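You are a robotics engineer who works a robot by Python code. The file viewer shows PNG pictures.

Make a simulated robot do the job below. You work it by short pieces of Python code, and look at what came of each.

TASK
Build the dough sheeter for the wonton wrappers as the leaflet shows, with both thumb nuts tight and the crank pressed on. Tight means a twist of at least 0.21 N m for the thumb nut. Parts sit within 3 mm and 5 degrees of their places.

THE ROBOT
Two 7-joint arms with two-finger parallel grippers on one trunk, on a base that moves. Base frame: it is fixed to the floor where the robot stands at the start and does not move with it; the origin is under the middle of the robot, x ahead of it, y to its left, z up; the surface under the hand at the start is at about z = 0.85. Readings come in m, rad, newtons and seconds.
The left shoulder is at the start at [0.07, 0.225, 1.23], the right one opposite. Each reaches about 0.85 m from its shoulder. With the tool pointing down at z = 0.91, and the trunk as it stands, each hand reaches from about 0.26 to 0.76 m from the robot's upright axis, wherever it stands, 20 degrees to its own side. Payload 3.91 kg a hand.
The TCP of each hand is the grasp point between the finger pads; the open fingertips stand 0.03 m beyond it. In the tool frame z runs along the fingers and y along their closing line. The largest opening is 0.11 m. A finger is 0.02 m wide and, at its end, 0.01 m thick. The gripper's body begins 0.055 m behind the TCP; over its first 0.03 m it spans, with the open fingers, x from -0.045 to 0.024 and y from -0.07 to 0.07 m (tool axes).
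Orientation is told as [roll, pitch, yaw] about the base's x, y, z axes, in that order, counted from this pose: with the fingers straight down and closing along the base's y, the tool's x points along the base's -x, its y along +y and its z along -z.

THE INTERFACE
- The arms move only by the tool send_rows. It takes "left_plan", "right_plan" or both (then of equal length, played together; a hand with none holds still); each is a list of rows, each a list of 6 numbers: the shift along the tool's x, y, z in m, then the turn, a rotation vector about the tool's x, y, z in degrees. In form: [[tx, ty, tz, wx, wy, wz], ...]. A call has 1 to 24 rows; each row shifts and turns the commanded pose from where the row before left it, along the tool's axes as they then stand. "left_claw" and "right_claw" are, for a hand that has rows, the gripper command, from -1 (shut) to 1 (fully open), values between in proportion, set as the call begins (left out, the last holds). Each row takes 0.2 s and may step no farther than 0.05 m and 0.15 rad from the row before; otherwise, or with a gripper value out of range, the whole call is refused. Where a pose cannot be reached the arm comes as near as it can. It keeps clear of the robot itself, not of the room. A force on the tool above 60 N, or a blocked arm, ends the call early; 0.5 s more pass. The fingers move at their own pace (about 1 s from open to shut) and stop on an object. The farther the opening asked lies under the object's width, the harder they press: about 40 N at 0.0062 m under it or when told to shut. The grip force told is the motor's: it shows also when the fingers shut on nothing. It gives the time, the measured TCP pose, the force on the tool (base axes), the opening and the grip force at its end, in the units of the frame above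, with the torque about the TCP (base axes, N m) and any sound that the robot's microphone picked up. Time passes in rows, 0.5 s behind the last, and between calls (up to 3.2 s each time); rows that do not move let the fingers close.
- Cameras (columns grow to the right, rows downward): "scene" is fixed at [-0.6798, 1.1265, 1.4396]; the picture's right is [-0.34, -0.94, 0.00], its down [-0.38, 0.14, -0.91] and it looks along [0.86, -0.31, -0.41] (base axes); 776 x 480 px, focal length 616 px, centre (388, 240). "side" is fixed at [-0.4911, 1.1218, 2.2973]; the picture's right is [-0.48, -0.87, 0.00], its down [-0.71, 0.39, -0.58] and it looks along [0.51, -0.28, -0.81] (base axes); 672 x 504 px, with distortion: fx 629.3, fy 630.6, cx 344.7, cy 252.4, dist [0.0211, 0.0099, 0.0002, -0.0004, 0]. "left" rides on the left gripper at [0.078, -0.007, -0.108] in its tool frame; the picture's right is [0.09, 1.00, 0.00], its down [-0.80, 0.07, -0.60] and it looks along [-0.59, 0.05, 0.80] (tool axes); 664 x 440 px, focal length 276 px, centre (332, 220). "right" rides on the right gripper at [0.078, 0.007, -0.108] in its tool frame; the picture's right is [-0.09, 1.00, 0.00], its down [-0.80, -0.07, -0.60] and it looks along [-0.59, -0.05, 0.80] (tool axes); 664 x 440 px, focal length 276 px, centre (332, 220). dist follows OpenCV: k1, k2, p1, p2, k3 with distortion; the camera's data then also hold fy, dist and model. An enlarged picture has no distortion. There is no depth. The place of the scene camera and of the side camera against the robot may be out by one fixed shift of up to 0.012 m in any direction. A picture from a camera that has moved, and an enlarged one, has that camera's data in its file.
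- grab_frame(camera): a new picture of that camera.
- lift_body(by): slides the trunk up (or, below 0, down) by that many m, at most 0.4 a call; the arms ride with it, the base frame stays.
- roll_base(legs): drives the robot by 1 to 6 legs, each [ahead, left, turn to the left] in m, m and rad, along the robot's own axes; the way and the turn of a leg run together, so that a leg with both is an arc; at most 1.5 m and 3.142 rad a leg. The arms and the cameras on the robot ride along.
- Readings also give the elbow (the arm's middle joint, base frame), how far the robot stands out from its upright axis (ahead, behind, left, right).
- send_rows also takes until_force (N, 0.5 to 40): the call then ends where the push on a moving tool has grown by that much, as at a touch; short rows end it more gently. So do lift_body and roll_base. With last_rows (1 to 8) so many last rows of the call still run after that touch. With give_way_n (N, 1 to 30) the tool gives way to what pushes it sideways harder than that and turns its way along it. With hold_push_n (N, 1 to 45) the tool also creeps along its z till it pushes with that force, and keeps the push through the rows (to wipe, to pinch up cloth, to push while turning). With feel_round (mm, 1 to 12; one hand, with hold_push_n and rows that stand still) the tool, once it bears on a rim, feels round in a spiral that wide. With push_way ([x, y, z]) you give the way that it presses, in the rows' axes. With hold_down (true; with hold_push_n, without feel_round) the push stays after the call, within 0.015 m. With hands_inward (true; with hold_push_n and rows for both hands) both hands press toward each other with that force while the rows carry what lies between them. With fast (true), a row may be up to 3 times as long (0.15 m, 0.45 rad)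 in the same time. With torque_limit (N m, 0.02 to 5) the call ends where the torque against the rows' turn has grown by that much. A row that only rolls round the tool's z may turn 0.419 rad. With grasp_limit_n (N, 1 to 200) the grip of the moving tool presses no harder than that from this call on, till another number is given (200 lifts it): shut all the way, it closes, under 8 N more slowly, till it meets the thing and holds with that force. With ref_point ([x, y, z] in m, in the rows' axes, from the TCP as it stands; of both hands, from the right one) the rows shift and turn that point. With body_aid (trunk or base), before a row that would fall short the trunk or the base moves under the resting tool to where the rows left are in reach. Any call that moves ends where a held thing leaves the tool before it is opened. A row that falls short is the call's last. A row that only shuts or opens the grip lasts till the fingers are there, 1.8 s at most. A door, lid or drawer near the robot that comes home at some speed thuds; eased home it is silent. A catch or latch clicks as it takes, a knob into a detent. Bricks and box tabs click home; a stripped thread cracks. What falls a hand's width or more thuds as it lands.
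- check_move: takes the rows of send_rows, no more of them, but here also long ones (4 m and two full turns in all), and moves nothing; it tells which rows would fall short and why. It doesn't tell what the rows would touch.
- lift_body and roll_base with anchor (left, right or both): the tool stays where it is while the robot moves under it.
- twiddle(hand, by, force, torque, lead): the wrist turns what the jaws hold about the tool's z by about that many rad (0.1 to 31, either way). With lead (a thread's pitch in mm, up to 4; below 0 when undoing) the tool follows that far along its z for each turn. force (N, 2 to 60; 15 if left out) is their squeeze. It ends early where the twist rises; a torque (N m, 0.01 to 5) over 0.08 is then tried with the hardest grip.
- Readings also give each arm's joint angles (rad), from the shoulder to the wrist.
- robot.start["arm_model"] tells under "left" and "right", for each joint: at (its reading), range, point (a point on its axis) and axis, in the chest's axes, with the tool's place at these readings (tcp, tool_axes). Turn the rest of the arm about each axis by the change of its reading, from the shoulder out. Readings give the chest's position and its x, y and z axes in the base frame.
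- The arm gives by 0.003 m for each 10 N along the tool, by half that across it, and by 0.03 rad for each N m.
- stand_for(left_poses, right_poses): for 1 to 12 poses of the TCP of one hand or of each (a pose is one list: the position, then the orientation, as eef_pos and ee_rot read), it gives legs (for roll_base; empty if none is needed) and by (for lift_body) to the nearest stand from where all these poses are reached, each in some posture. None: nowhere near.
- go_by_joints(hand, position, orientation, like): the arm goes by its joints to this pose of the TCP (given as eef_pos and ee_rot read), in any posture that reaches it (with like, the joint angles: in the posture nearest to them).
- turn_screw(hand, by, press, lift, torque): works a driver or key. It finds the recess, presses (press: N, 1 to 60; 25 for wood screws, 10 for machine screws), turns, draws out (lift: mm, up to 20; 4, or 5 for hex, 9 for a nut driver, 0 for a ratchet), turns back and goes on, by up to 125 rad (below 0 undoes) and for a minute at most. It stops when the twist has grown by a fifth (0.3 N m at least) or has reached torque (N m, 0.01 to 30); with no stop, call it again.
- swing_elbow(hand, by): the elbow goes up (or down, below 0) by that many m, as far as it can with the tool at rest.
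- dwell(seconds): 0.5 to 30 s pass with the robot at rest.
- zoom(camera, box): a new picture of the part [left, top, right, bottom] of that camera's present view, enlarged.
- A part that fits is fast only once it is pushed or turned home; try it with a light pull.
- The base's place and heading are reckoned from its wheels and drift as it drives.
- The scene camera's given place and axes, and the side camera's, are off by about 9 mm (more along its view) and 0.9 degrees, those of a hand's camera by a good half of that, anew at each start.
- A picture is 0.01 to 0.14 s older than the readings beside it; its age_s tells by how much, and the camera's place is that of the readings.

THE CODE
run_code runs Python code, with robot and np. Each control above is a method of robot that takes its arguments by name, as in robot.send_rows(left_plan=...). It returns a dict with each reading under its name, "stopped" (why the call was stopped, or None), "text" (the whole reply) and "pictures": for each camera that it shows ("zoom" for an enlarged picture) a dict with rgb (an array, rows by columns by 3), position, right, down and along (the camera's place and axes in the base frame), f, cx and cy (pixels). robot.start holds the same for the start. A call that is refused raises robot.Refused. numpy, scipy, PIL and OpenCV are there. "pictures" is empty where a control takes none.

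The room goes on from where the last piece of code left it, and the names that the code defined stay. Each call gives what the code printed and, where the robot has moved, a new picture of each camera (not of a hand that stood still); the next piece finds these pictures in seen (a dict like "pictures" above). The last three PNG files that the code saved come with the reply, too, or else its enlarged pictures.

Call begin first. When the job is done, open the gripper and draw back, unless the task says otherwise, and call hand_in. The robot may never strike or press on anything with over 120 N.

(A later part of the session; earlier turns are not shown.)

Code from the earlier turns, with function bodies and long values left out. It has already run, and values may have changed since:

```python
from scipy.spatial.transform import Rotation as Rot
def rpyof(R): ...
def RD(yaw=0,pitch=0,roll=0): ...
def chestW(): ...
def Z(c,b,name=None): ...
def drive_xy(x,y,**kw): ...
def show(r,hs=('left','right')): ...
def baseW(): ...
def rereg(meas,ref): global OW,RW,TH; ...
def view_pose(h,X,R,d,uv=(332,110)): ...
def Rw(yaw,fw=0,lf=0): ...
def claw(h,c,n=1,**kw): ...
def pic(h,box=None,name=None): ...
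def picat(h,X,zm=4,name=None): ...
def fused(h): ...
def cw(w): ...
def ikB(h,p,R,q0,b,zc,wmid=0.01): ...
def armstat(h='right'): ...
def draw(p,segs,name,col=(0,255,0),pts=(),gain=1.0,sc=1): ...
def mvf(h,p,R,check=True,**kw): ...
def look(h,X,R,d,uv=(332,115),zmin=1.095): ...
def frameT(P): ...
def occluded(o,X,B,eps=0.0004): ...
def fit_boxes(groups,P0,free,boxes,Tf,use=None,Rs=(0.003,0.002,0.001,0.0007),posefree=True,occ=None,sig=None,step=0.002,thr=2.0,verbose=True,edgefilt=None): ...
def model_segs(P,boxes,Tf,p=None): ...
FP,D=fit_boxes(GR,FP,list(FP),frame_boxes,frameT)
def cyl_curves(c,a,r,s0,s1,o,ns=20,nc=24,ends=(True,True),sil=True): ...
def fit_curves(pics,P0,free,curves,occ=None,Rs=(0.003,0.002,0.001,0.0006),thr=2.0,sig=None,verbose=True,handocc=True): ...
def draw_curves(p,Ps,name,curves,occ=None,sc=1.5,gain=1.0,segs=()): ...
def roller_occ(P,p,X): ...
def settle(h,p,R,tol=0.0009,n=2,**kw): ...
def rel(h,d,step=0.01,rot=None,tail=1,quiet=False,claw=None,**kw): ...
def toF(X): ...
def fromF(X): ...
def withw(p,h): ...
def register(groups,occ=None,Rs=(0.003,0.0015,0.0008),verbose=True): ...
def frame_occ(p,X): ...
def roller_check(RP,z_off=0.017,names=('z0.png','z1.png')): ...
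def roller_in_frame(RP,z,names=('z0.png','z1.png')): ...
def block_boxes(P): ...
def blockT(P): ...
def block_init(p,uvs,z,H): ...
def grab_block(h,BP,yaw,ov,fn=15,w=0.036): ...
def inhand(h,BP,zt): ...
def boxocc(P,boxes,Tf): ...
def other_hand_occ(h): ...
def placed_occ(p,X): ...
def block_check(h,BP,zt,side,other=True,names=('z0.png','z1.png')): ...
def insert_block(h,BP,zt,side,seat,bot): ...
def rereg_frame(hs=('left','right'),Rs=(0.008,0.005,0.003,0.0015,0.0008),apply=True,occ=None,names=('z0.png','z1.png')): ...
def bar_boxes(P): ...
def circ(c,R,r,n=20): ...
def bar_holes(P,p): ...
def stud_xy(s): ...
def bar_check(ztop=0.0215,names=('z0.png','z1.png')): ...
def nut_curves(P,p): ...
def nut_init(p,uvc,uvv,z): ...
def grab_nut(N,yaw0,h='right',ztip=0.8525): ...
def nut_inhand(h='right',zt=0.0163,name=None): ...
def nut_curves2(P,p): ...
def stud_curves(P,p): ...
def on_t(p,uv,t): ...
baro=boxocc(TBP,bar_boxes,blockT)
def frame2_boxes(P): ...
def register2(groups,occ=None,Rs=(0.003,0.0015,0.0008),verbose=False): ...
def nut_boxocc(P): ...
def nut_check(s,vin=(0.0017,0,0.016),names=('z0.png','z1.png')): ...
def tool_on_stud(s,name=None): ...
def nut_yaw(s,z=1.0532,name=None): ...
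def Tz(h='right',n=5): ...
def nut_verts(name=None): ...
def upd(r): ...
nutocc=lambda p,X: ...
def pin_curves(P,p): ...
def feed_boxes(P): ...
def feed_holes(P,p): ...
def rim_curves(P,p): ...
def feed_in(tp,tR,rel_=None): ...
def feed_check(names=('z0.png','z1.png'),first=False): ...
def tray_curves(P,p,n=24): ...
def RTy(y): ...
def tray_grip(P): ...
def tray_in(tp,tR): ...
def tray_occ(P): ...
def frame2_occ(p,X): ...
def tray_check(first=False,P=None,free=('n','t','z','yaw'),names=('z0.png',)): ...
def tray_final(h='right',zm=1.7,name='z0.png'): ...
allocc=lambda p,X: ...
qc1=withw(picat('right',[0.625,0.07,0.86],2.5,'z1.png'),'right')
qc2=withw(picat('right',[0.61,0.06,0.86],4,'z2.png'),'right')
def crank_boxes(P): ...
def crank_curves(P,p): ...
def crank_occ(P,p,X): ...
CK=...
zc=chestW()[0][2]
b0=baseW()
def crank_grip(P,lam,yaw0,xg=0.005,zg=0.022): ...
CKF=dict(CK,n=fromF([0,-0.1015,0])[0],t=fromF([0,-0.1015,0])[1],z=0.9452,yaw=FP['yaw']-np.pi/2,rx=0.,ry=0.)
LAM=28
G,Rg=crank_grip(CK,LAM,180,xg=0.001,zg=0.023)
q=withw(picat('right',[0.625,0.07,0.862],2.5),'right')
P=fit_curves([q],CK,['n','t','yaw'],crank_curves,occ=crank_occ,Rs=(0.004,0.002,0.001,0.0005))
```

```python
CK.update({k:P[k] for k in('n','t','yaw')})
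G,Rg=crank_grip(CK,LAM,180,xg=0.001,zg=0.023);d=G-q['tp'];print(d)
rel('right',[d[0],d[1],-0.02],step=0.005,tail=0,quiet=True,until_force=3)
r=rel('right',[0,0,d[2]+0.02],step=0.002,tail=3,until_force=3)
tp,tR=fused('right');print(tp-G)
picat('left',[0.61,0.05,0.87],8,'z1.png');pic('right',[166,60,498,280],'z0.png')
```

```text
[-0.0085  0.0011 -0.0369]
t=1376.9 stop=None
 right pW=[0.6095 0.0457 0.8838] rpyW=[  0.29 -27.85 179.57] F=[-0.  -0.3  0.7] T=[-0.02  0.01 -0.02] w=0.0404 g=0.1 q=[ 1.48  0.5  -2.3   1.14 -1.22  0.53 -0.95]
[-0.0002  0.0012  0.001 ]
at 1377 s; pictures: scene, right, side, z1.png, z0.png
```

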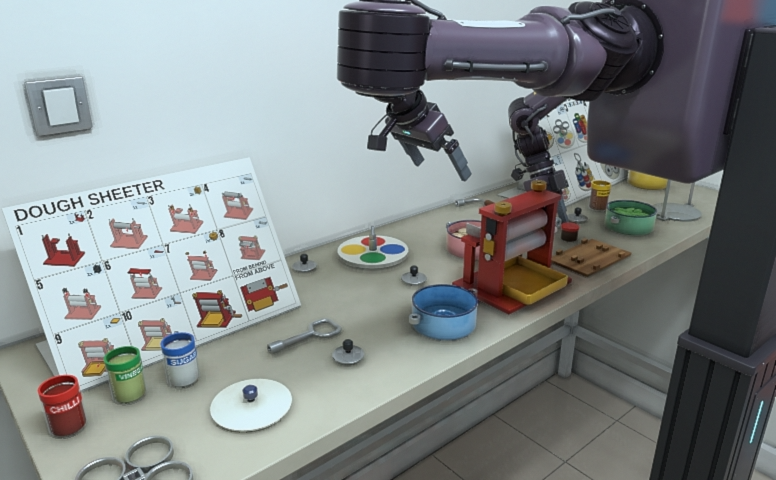

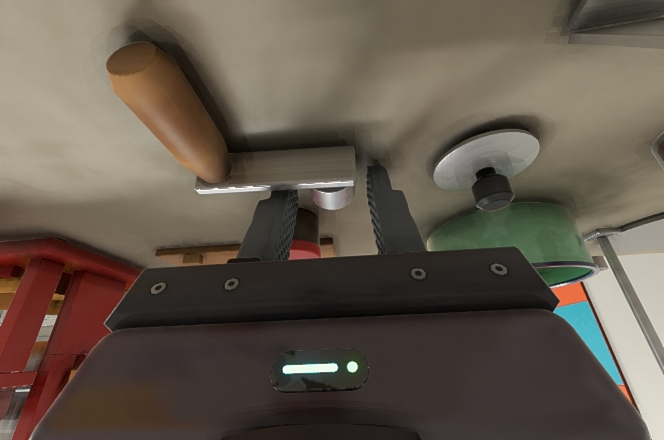

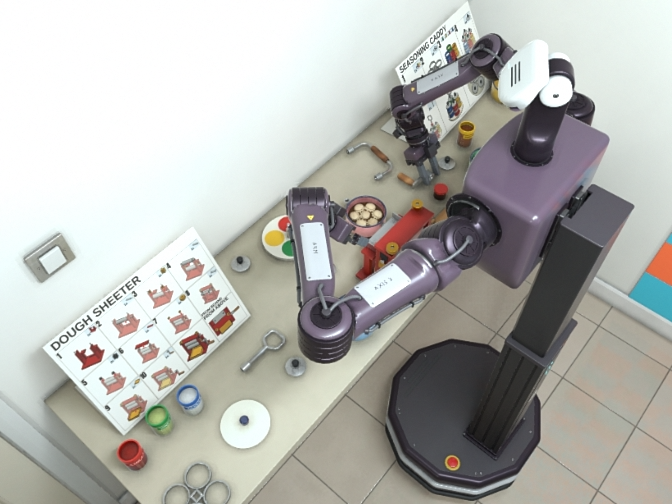

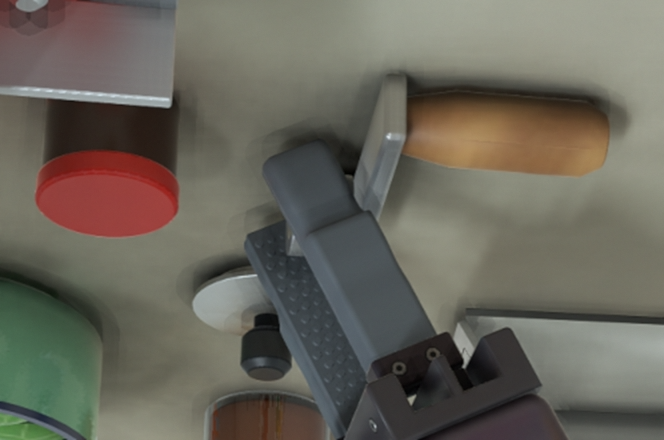

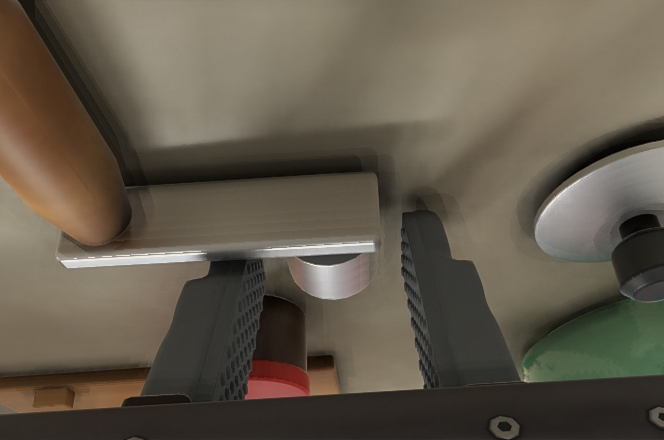

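```python
r=rel('right',[0.001,-0.0012,-0.0008],step=0.001,tail=1,until_force=3,quiet=True)
r=claw('right',-1,6,grasp_limit_n=200);show(r,('right',))
qa=withw(pic('right',[90,30,400,235],'z0.png'),'right')
r=rel('right',[0,0,0.012],step=0.003,tail=6)
qb=withw(pic('right',[90,30,400,235],'z1.png'),'right')
Pa=fit_curves([qa],CK,['n','t','yaw'],crank_curves,occ=crank_occ,Rs=(0.002,0.001,0.0005))
CIN=(qa['tR'].T@(blockT(Pa)[0]-qa['tp']),qa['tR'].T@blockT(Pa)[1]);print(CIN)
def crank_in(tp,tR):
    t=tp+tR@CIN[0];R=tR@CIN[1];e=Rot.from_matrix(R).as_euler('xyz')
    return dict(CK,n=t[0],t=t[1],z=t[2],rx=e[0],ry=e[1],yaw=e[2])
P=crank_in(qb['tp'],qb['tR']);draw_curves(qb,[P],'z1.png',crank_curves,occ=crank_occ,sc=1.5,segs=model_segs(P,crank_boxes,blockT,qb))
```

```text
t=1379.5 stop=None
 right pW=[0.61   0.0452 0.8819] rpyW=[  0.23 -27.96 179.62] F=[0.1 0.6 0.1] T=[ 0.03  0.04 -0.01] w=0.0252 g=40.2 q=[ 1.47  0.49 -2.3   1.13 -1.22  0.53 -0.96]
t=1381.6 stop=None
 right pW=[0.6103 0.0447 0.895 ] rpyW=[  0.   -27.79 179.68] F=[ 0.5 -0.5 -1.8] T=[-0.04 -0.   -0.02] w=0.0252 g=40.1 q=[ 1.5   0.52 -2.29  1.17 -1.24  0.53 -0.95]
{'n': 0.5978, 't': 0.0448, 'yaw': -0.0072} n 40 med err mm 0.04
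(array([-0.0011,  0.0001,  0.0229]), array([[ 0.8852,  0.014 , -0.4649],
       [ 0.0022, -0.9997, -0.0258],
       [-0.4651,  0.0218, -0.885 ]]))
at 1382 s; pictures: scene, right, side, z0.png, z1.png
```

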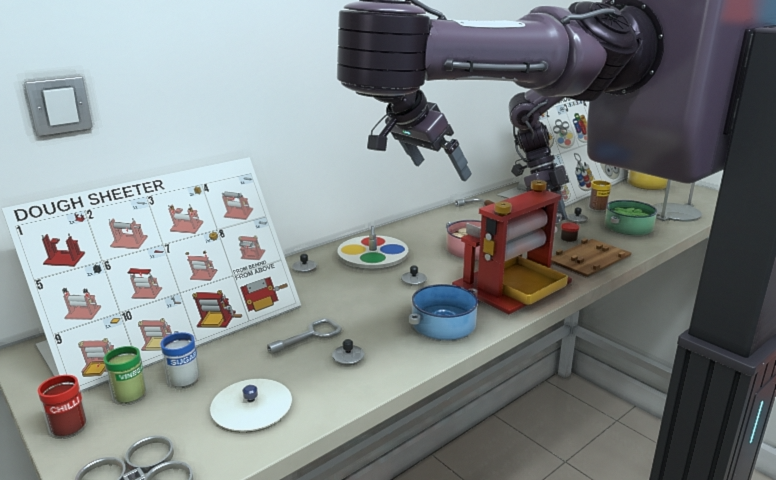

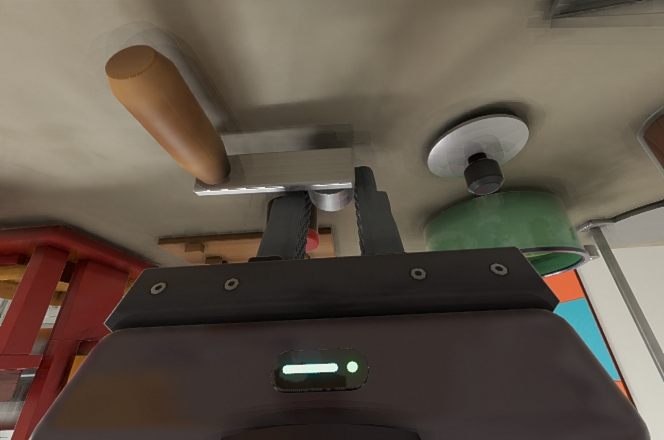

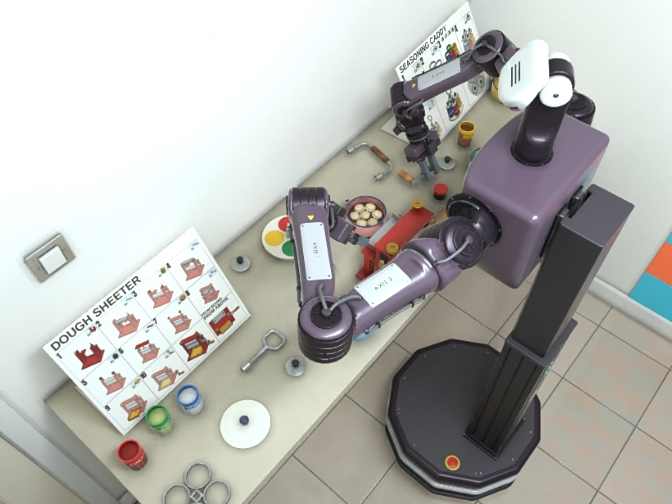

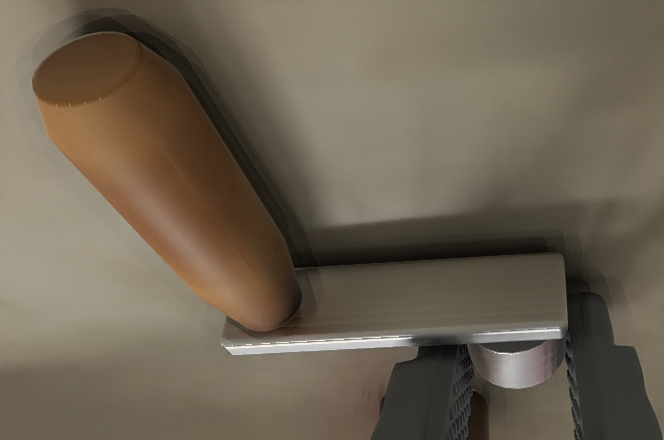

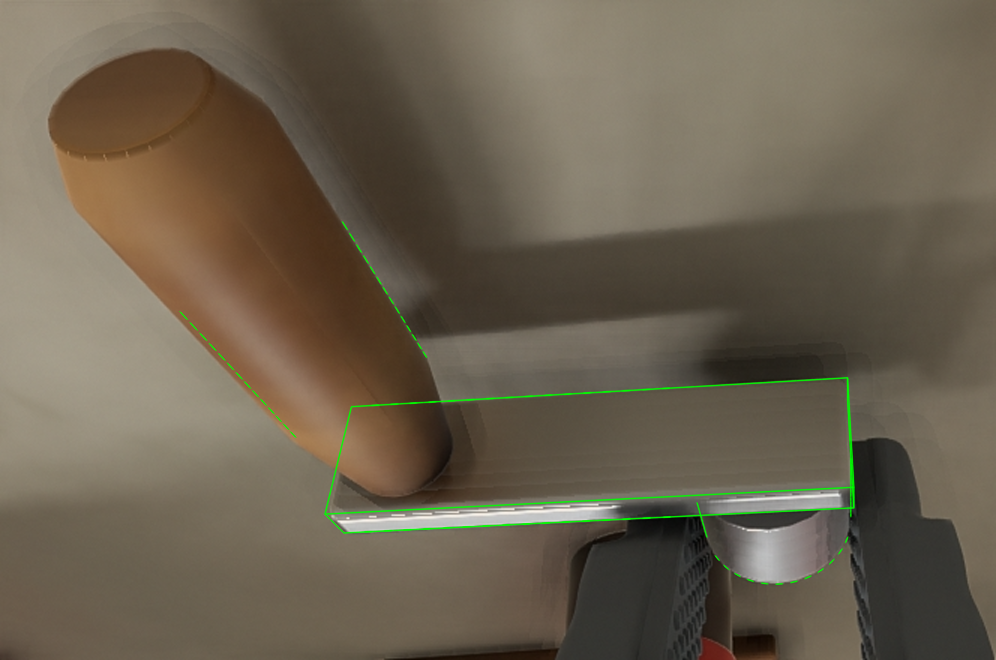

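```python
def tool_for_crank(P):
    t,R=blockT(P);tR=R@CIN[1].T;return t-tR@CIN[0],tR
r=rel('right',[0,0.005,0.09],step=0.015,tail=0,quiet=True)
def CKat(y,z=0.9452,x=0.): 
    c=fromF([x,y,z]);return dict(CK,n=c[0],t=c[1],z=z,yaw=FP['yaw']-np.pi/2,rx=-0.03,ry=0.)
p,R=tool_for_crank(CKat(-0.24,0.97,0.09));print(p,np.degrees(rpyof(R)))
mvf('right',p,R,step=0.02,tail=0,quiet=True)
r=drive_xy(0.09,0.365)
p,R=tool_for_crank(CKat(-0.145,0.9452))
mvf('right',p,R,step=0.015,tail=3)
print(look('left',[0.465,0.45,0.98],Rw(-90,0,-35),0.30,(332,130),zmin=1.0))
pic('right',[120,0,540,278],'a.png')
```

```text
[0.5577 0.1227 0.9898] [  0.2689 -27.7199  90.4051]
base [0.0912 0.3665 0.0038] None
t=1389.8 stop=None
 right pW=[0.4676 0.2159 0.9625] rpyW=[  0.23 -27.79  90.4 ] F=[ 0.4 -0.6 -0.9] T=[ 0.03  0.07 -0.01] w=0.0252 g=39.5 q=[ 1.4   1.11 -1.9   2.05 -0.8   0.04  0.84]
  fused [0.4676 0.215  0.964 ] err mm [ 0.6 -2.  -1. ] deg [ 0.11  0.   -0.04]
True
at 1391 s; pictures: scene, right, left, side, a.png
```

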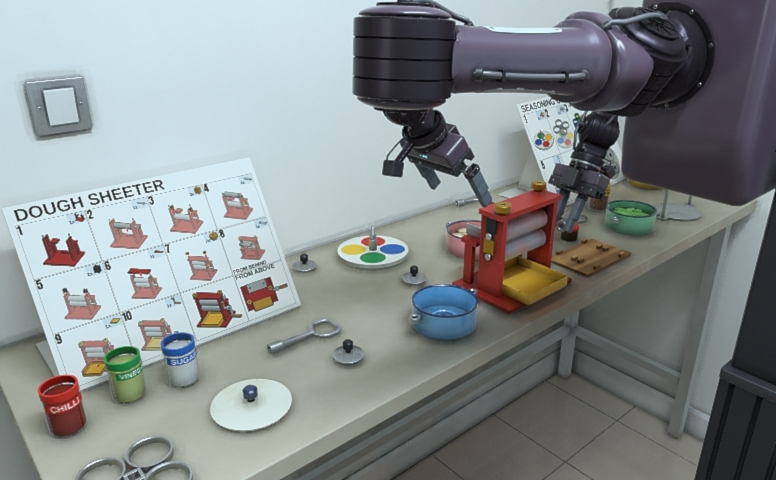

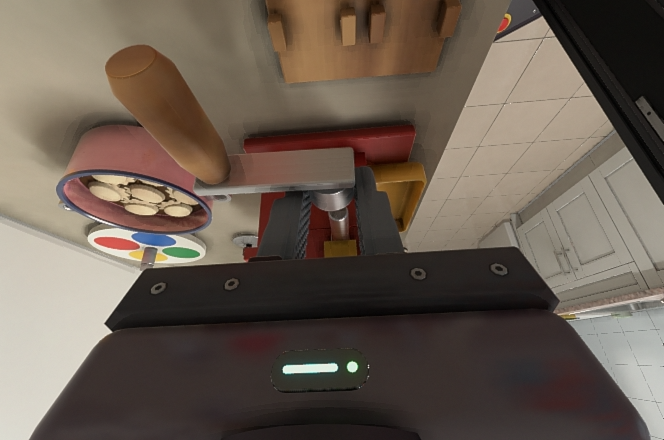

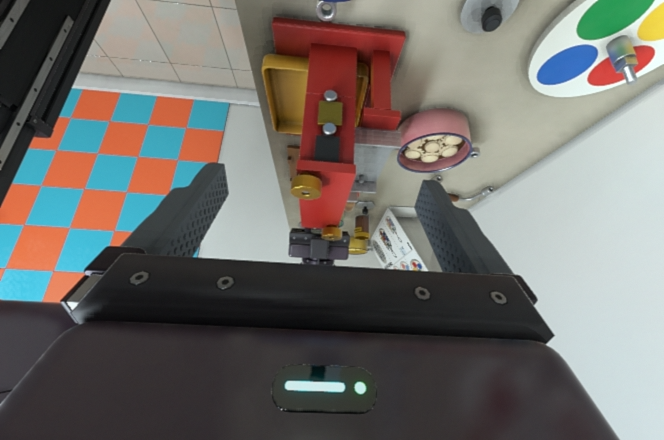

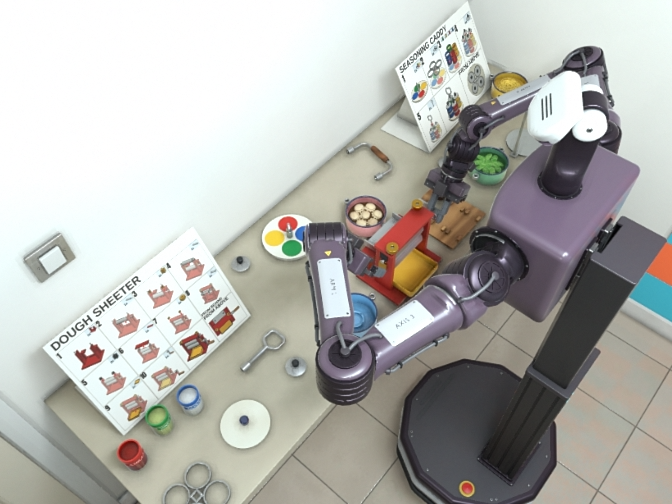

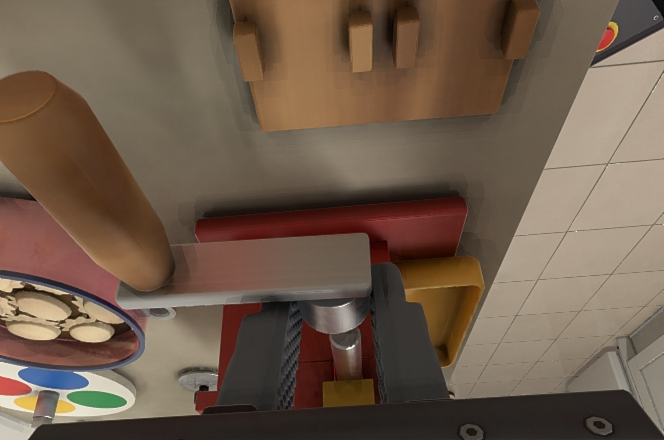

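```python
tp,tR=fused('right');P=crank_in(tp,tR)
def crank_allocc(P):
    B=lambda P:np.vstack([crank_boxes(P),[(0,P['Lh'],-0.013,0.013,-0.013,0.013),(0.025,0.082,P['D']-0.012,P['D']+0.012,-0.012,0.012)]])
    return boxocc(P,B,blockT)
co=crank_allocc(P)
Q=rereg_frame(occ=lambda p,X:allocc(p,X)|baro(p,X)|co(p,X),Rs=(0.005,0.003,0.0015,0.0008))
mvf('left',[0.58,0.52,1.12],Rw(-135,0,-15),tail=0,quiet=True)
p=view_pose('left',[0.466,0.25,0.945],Rw(-180,-12,0),0.27,(400,130));print(p)
```

```text
{'n': 0.465, 't': 0.3732, 'yaw': 0.0039} n 245
{'n': 0.465, 't': 0.3732, 'yaw': -0.0004} n 258
[[ 0.3  0.1  0.2  0.1 -0.3  0.3]
 [-0.3 -0.1 -0.2 -0.1  0.   0.1]]
rot 0.42574574495518835 shift [0.0007 0.0006] resid [0. 0. 0. 0.]
[0.4944 0.3129 1.0825]
at 1393 s; pictures: scene, left, side, z0.png, z1.png
```

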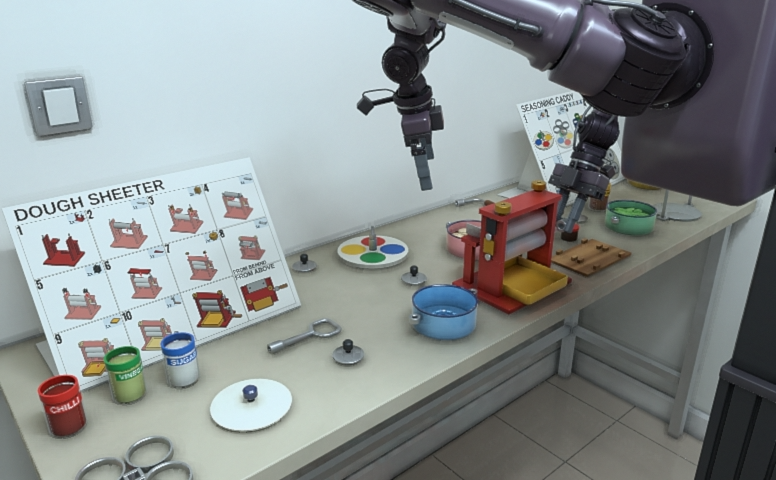

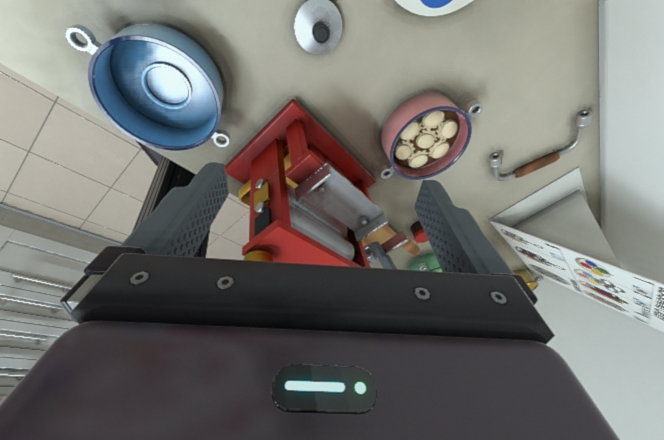

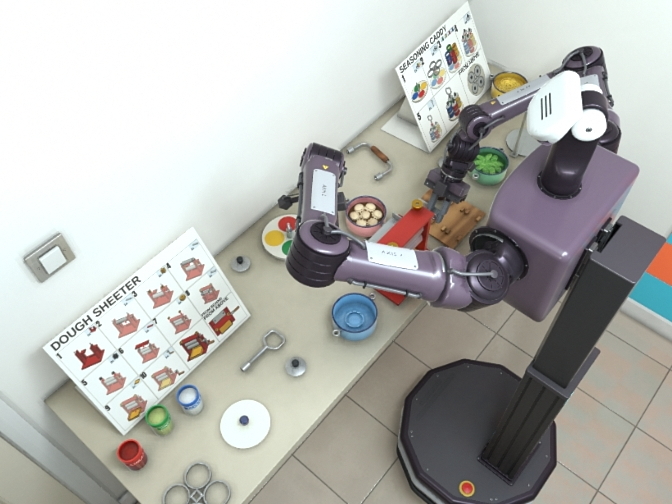

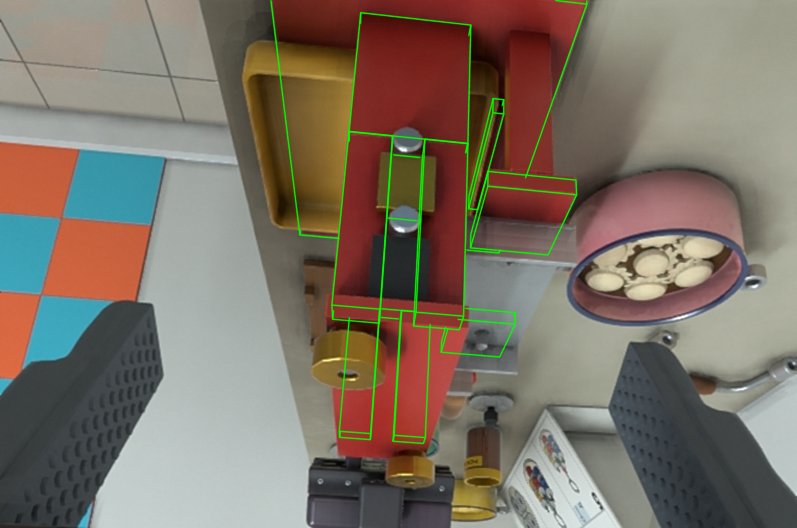

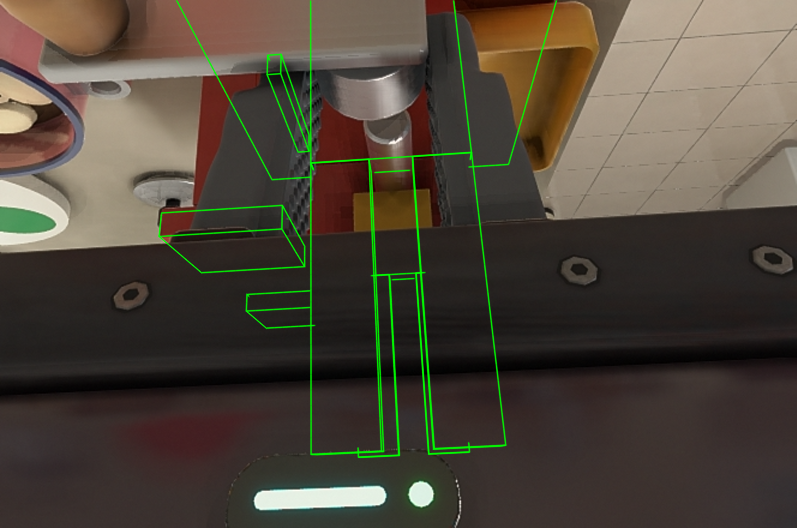

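```python
mvf('left',[0.61,0.42,1.09],Rw(-180,-10,0),tail=0,quiet=True)
mvf('left',[0.60,0.305,1.05],Rw(-180,-18,0),tail=3)
oh=other_hand_occ('right')
gl=[withw(picat('left',[0.49,0.34,0.95],2),'left')]
Q,D=fit_boxes([gl],FP,['n','t','yaw'],frame2_boxes,frameT,Rs=(0.005,0.003,0.0015,0.0008),occ=lambda p,X:allocc(p,X)|co(p,X)|oh(p,X),step=0.0015,posefree=False)
draw(gl[0],model_segs(Q,frame2_boxes,frameT,gl[0]),'z1.png',sc=1.3)
picat('left',[0.47,0.245,0.945],6,'z0.png')
```

```text
t=1398.1 stop=None
 left pW=[0.602  0.3057 1.0506] rpyW=[  -0.17  -17.76 -179.72] F=[ 0.5 -0.  -0.8] T=[ 0.    0.   -0.02] w=0.1095 g=0.1 q=[ 1.83 -0.33 -2.38  0.88 -1.08  1.03 -0.33]
  fused [0.602  0.3054 1.0499] err mm [ 2.   0.4 -0.1] deg [ 0.18 -0.13  0.23]
{'n': 0.4654, 't': 0.3755, 'yaw': 0.0109} n 344
at 1398 s; pictures: scene, left, side, z1.png, z0.png
```

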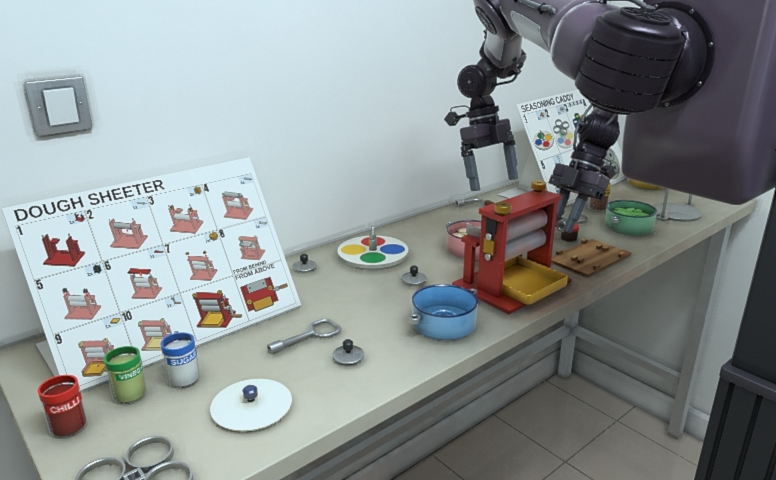

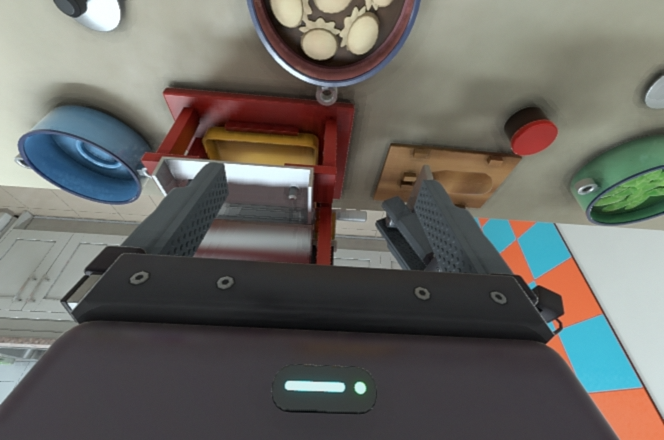

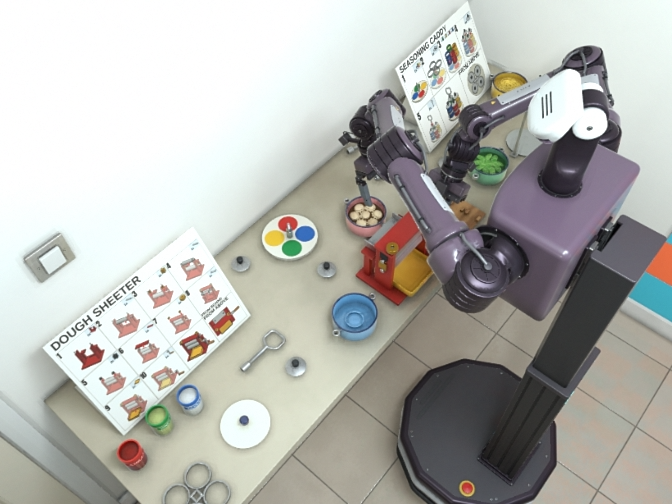

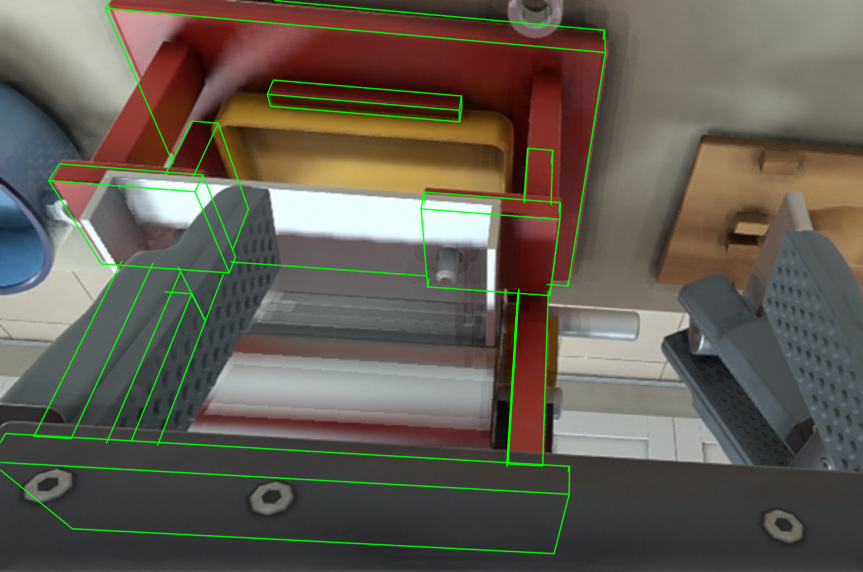

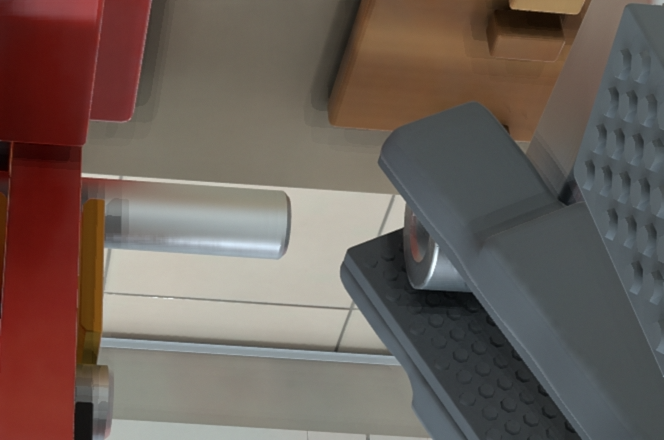

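```python
L_=np.array([[0,0.1,0],[0,-0.1,0],[0.1,0,0],[-0.1,0,0]]);t1,R1=frameT(dict(Q,t=Q['t']-0.0006));t0,R0=frameT(FP);rereg(t1+L_@R1.T,t0+L_@R0.T)
def shaft_curves(P,p):
    a=np.array([np.sin(FP['yaw']),-np.cos(FP['yaw']),0]);c=np.array([P['n'],P['t'],P['z']])
    L=[cyl_curves(c,a,0.0065,-0.033,-0.0015,p['position'],24,24,(False,False))]
    X,T,V=cyl_curves(c,a,0.0056,-0.001,0,p['position'],4,24,(False,True),sil=False);L.append((X,T,V))
    return [np.concatenate([l[i] for l in L]) for i in range(3)]
def crank_check(names=('z0.png','z1.png'),fit_shaft=True):
    global SH
    tp,tR=fused('right');P=crank_in(tp,tR);co=crank_allocc(P);oh=other_hand_occ('right');c=np.array([P['n'],P['t'],P['z']])
    S0=fromF([0,-0.1212,0.9452]);S0=dict(n=S0[0],t=S0[1],z=S0[2])
    qr=withw(picat('right',c+[0,0.005,0],5),'right');ql=withw(picat('left',c+[0,0.008,0],6),'left')
    P=crank_in(qr['tp'],qr['tR'])
    Sr=fit_curves([qr],S0,['n'],shaft_curves,occ=lambda Q,p,X:co(p,X),Rs=(0.003,0.0015,0.0007),verbose=False)
    Sl=fit_curves([ql],S0,['t','z'],shaft_curves,occ=lambda Q,p,X:co(p,X)|oh(p,X),Rs=(0.003,0.0015,0.0007),verbose=False,sig=dict(t=0.002))
    P2=dict(P,t=P['t']+Sl['t']-S0['t'],z=P['z']+Sl['z']-S0['z'])
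    draw_curves(qr,[Sr],names[0],shaft_curves,occ=lambda Q,p,X:co(p,X),sc=1.3,segs=[(x-0.0005*u,x+0.0005*u) for x,u,v in zip(*crank_curves(P,qr)) if v])
    draw_curves(ql,[Sl],names[1],shaft_curves,sc=1.5,segs=[(x-0.0005*u,x+0.0005*u) for x,u,v in zip(*crank_curves(P2,ql)) if v])
    print('hub F',toF([P['n'],P['t'],P['z']]),'axis',blockT(P)[1][:,0],'right cam: shaft dn',round(Sr['n']-S0['n'],4),'left cam: shaft dt,dz',round(Sl['t']-S0['t'],4),round(Sl['z']-S0['z'],4))
    return P,Sr,Sl,qr,ql
P=crank_in(*fused('right'));c=toF([P['n'],P['t'],P['z']]);print(c)
r=rel('right',[-c[0],-0.1255-c[1],0.9452-c[2]],step=0.005,tail=3,until_force=3)
P,Sr,Sl,qr,ql=crank_check()
```

```text
rot -0.2202783399519127 shift [ 0.0003 -0.0011] resid [0. 0. 0. 0.]
[ 0.0033 -0.1396  0.9761]
t=1401.0 stop=None
 right pW=[0.468  0.2031 0.9932] rpyW=[ -0.2  -27.79  91.52] F=[-0.3 -0.5 -0.9] T=[0.07 0.06 0.  ] w=0.0252 g=40.0 q=[ 1.46  1.18 -1.86  2.11 -0.88  0.08  0.86]
hub F [ 0.0007 -0.1509  1.006 ] axis [-0.0069  0.0024 -1.    ] right cam: shaft dn 0.0 left cam: shaft dt,dz 0.0 0.0
at 1401 s; pictures: scene, right, side, z0.png, z1.png
```

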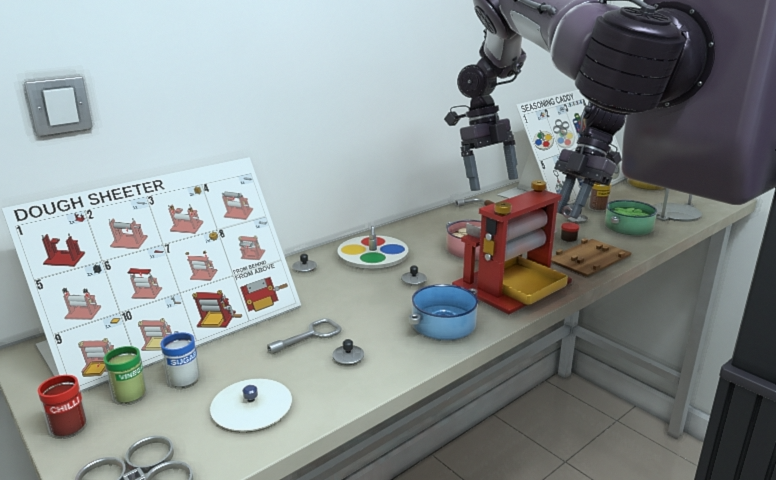

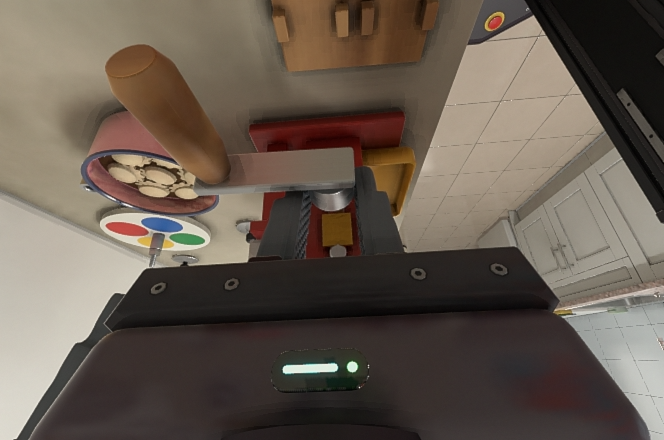

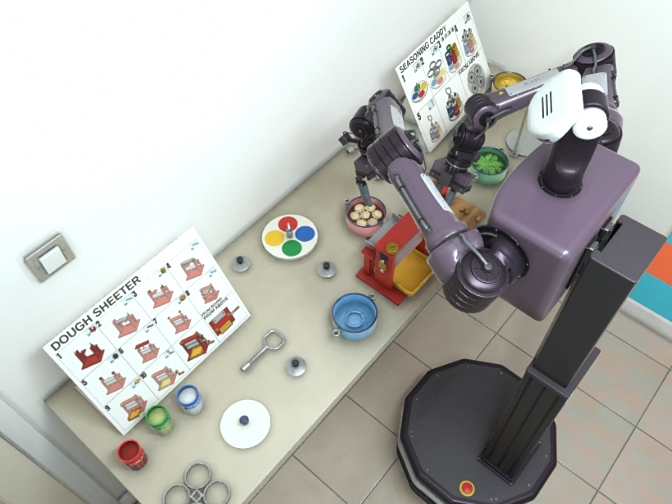

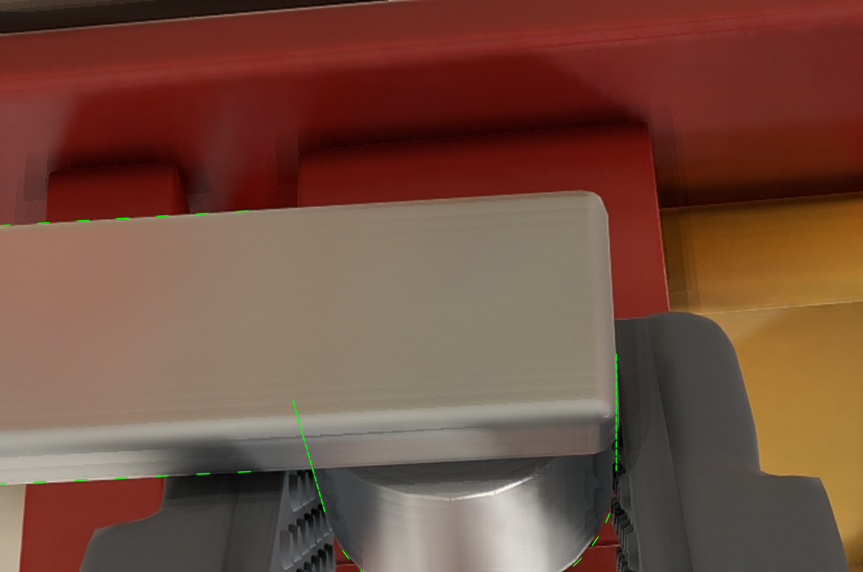

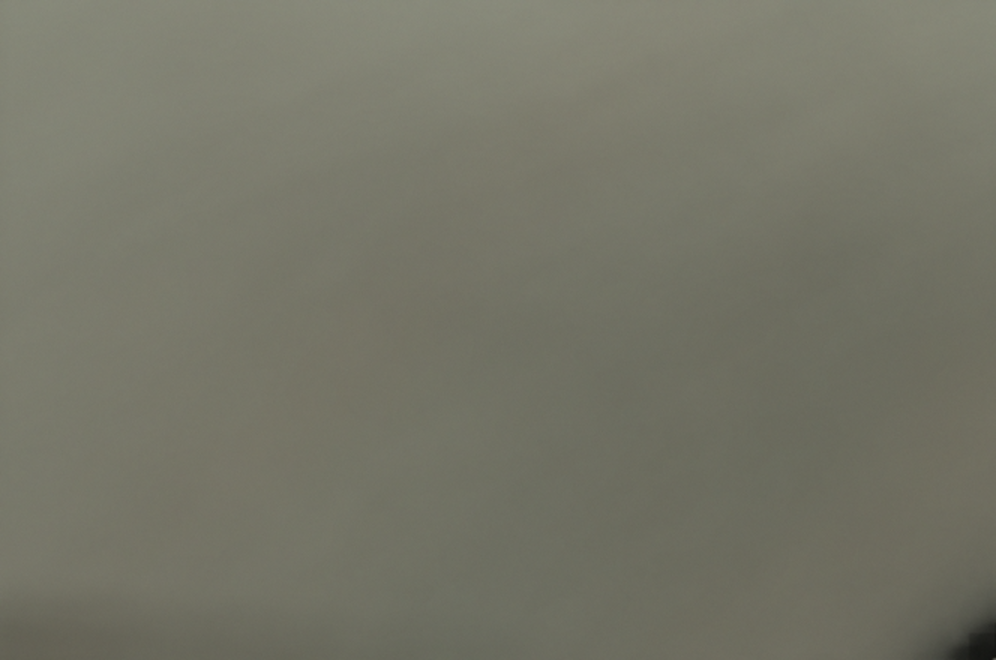

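```python
import types
for nm in ['R0','R1','t0','t1','L_','co','oh','gl','Q','D','c','p','R','P','d','q','G','Rg','e','X','r','T','S','qa','qb','zc','b0','q0','v','w','t','i','s','g','z','a','A','h1','h2','t_','R_','Rk','Rt','Rb','Rr','RT','SL','SR','SP','XL','XR','PIN','LOG','N1','N2','TB','TR','FD','CK','E','VIN','FIN','TIN','CIN','LAM','res','pts','y0','b','m','dy','er','tp','tR','gr','qs','nm']:
    users=[k for k,f in list(globals().items()) if isinstance(f,types.FunctionType) and f.__globals__ is globals() and any(ins.opname=='LOAD_GLOBAL' and ins.argval==nm for cc in [f.__code__]+[x for x in f.__code__.co_consts if isinstance(x,types.CodeType)] for ins in __import__('dis').get_instructions(cc))]
    if users: print(nm,users)
```

```text
R0 ['Rof', 'rpyof']
LOG ['upd']
N1 ['nut_inhand', 'nut_check', 'tool_on_stud', 'nut_yaw']
TB ['bar_check']
TR ['tray_in']
FD ['feed_in']
CK ['crank_in', 'CKat']
FIN ['feed_in']
TIN ['tray_in']
CIN ['crank_in', 'tool_for_crank']
at 1401 s; pictures: none, as the robot has not moved
```

```python
R0=np.diag([-1.,1.,-1.])
```

```text
at 1401 s; pictures: none, as the robot has not moved
```

```python
r=upd(robot.dwell(seconds=0.5));show(r)
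P=crank_in(*fused('right'));print(toF([P['n'],P['t'],P['z']]),blockT(P)[1])
pic('left',None,'a.png');pic('right',None,'b.png');Z('side',[330,120,560,292],'c.png')
```

```text
t=1401.5 stop=None
 left pW=[0.6016 0.3041 1.0506] rpyW=[  -0.17  -17.76 -179.94] F=[-0.5 -0.6  0.2] T=[ 0.   -0.02  0.02] w=0.1095 g=0.2 q=[ 1.83 -0.33 -2.38  0.88 -1.08  1.02 -0.33]
 right pW=[0.468  0.2031 0.9931] rpyW=[  0.23 -27.9   90.61] F=[-0.9 -0.  -0.9] T=[-0.    0.07 -0.02] w=0.0252 g=40.5 q=[ 1.46  1.18 -1.86  2.11 -0.88  0.08  0.86]
[ 0.0007 -0.1589  0.9744] [[ 0.0111  0.9995  0.0301]
 [-0.9999  0.0112 -0.0033]
 [-0.0036 -0.03    0.9995]]
at 1402 s; pictures: scene, side, a.png, b.png, c.png
```

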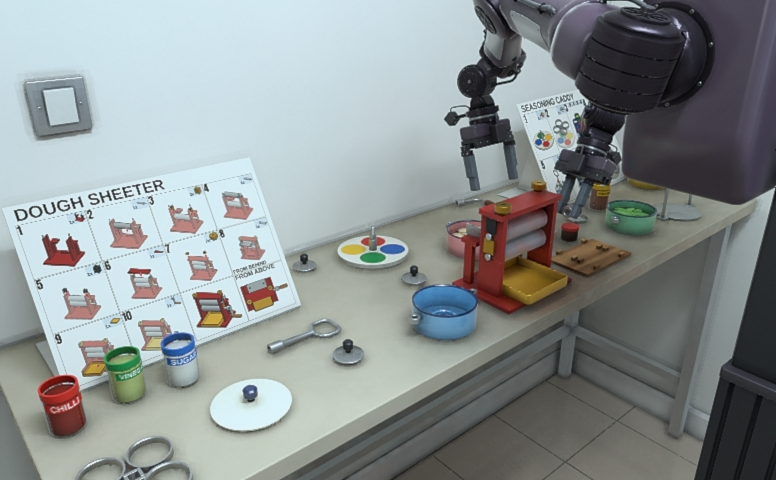

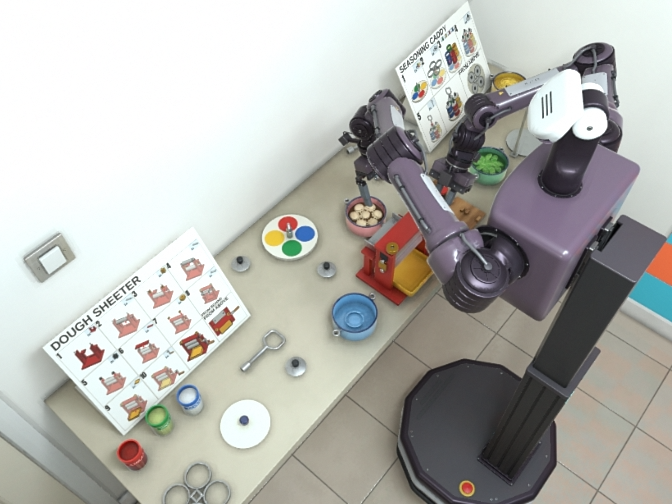

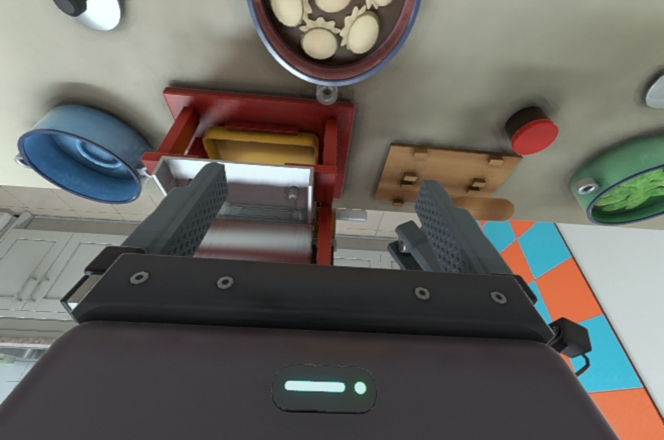

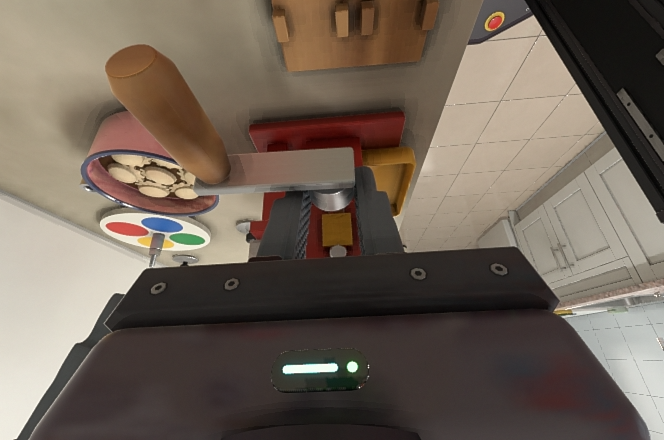

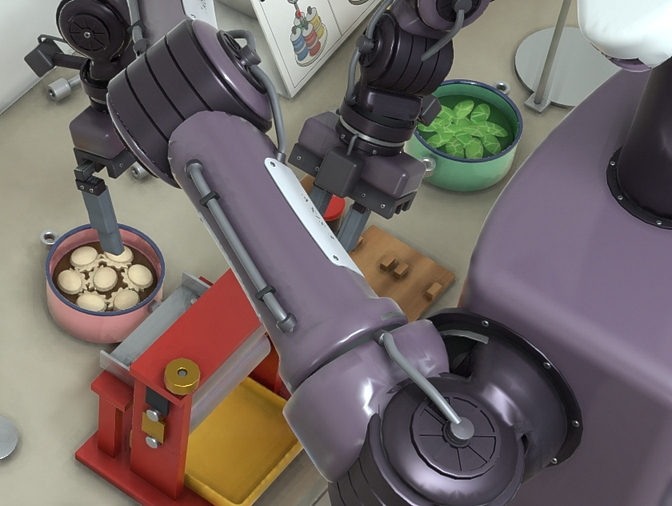

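```python
Z('scene',[120,255,290,360],'a.png')
P=crank_in(*fused('right'));c=toF([P['n'],P['t'],P['z']]);print(c)
d=fromF([0,-0.140,0.9452])-fromF(c);print(d)
r=rel('right',d,step=0.006,tail=2)
P=crank_in(*fused('right'));c=toF([P['n'],P['t'],P['z']]);print(c)
d=fromF([0,-0.127,0.9452])-fromF(c);print(d)
r=rel('right',d,step=0.004,tail=2,until_force=4)
out=crank_check()
```

```text
[ 0.0007 -0.1589  0.9744]
[-0.0008  0.0189 -0.0292]
t=1403.2 stop=None
 right pW=[0.4651 0.2197 0.9641] rpyW=[  0.23 -27.79  90.61] F=[-1.1 -0.7 -1.7] T=[ 0.06  0.07 -0.01] w=0.0252 g=39.5 q=[ 1.42  1.1  -1.91  2.07 -0.8   0.02  0.87]
[-0.0026 -0.1418  0.945 ]
[0.0025 0.0148 0.0002]
t=1404.6 stop=None
 right pW=[0.4687 0.2357 0.9641] rpyW=[  0.23 -27.9   90.61] F=[-0.2 -0.1 -1.2] T=[0.04 0.04 0.03] w=0.0252 g=39.9 q=[ 1.41  1.05 -1.9   2.06 -0.8   0.    0.9 ]
hub F [ 0.0014 -0.1264  0.9452] axis [ 0.0098 -0.9999 -0.003 ] right cam: shaft dn 0.0003 left cam: shaft dt,dz -0.001 -0.0012
at 1405 s; pictures: scene, right, side, a.png, z0.png, z1.png
```

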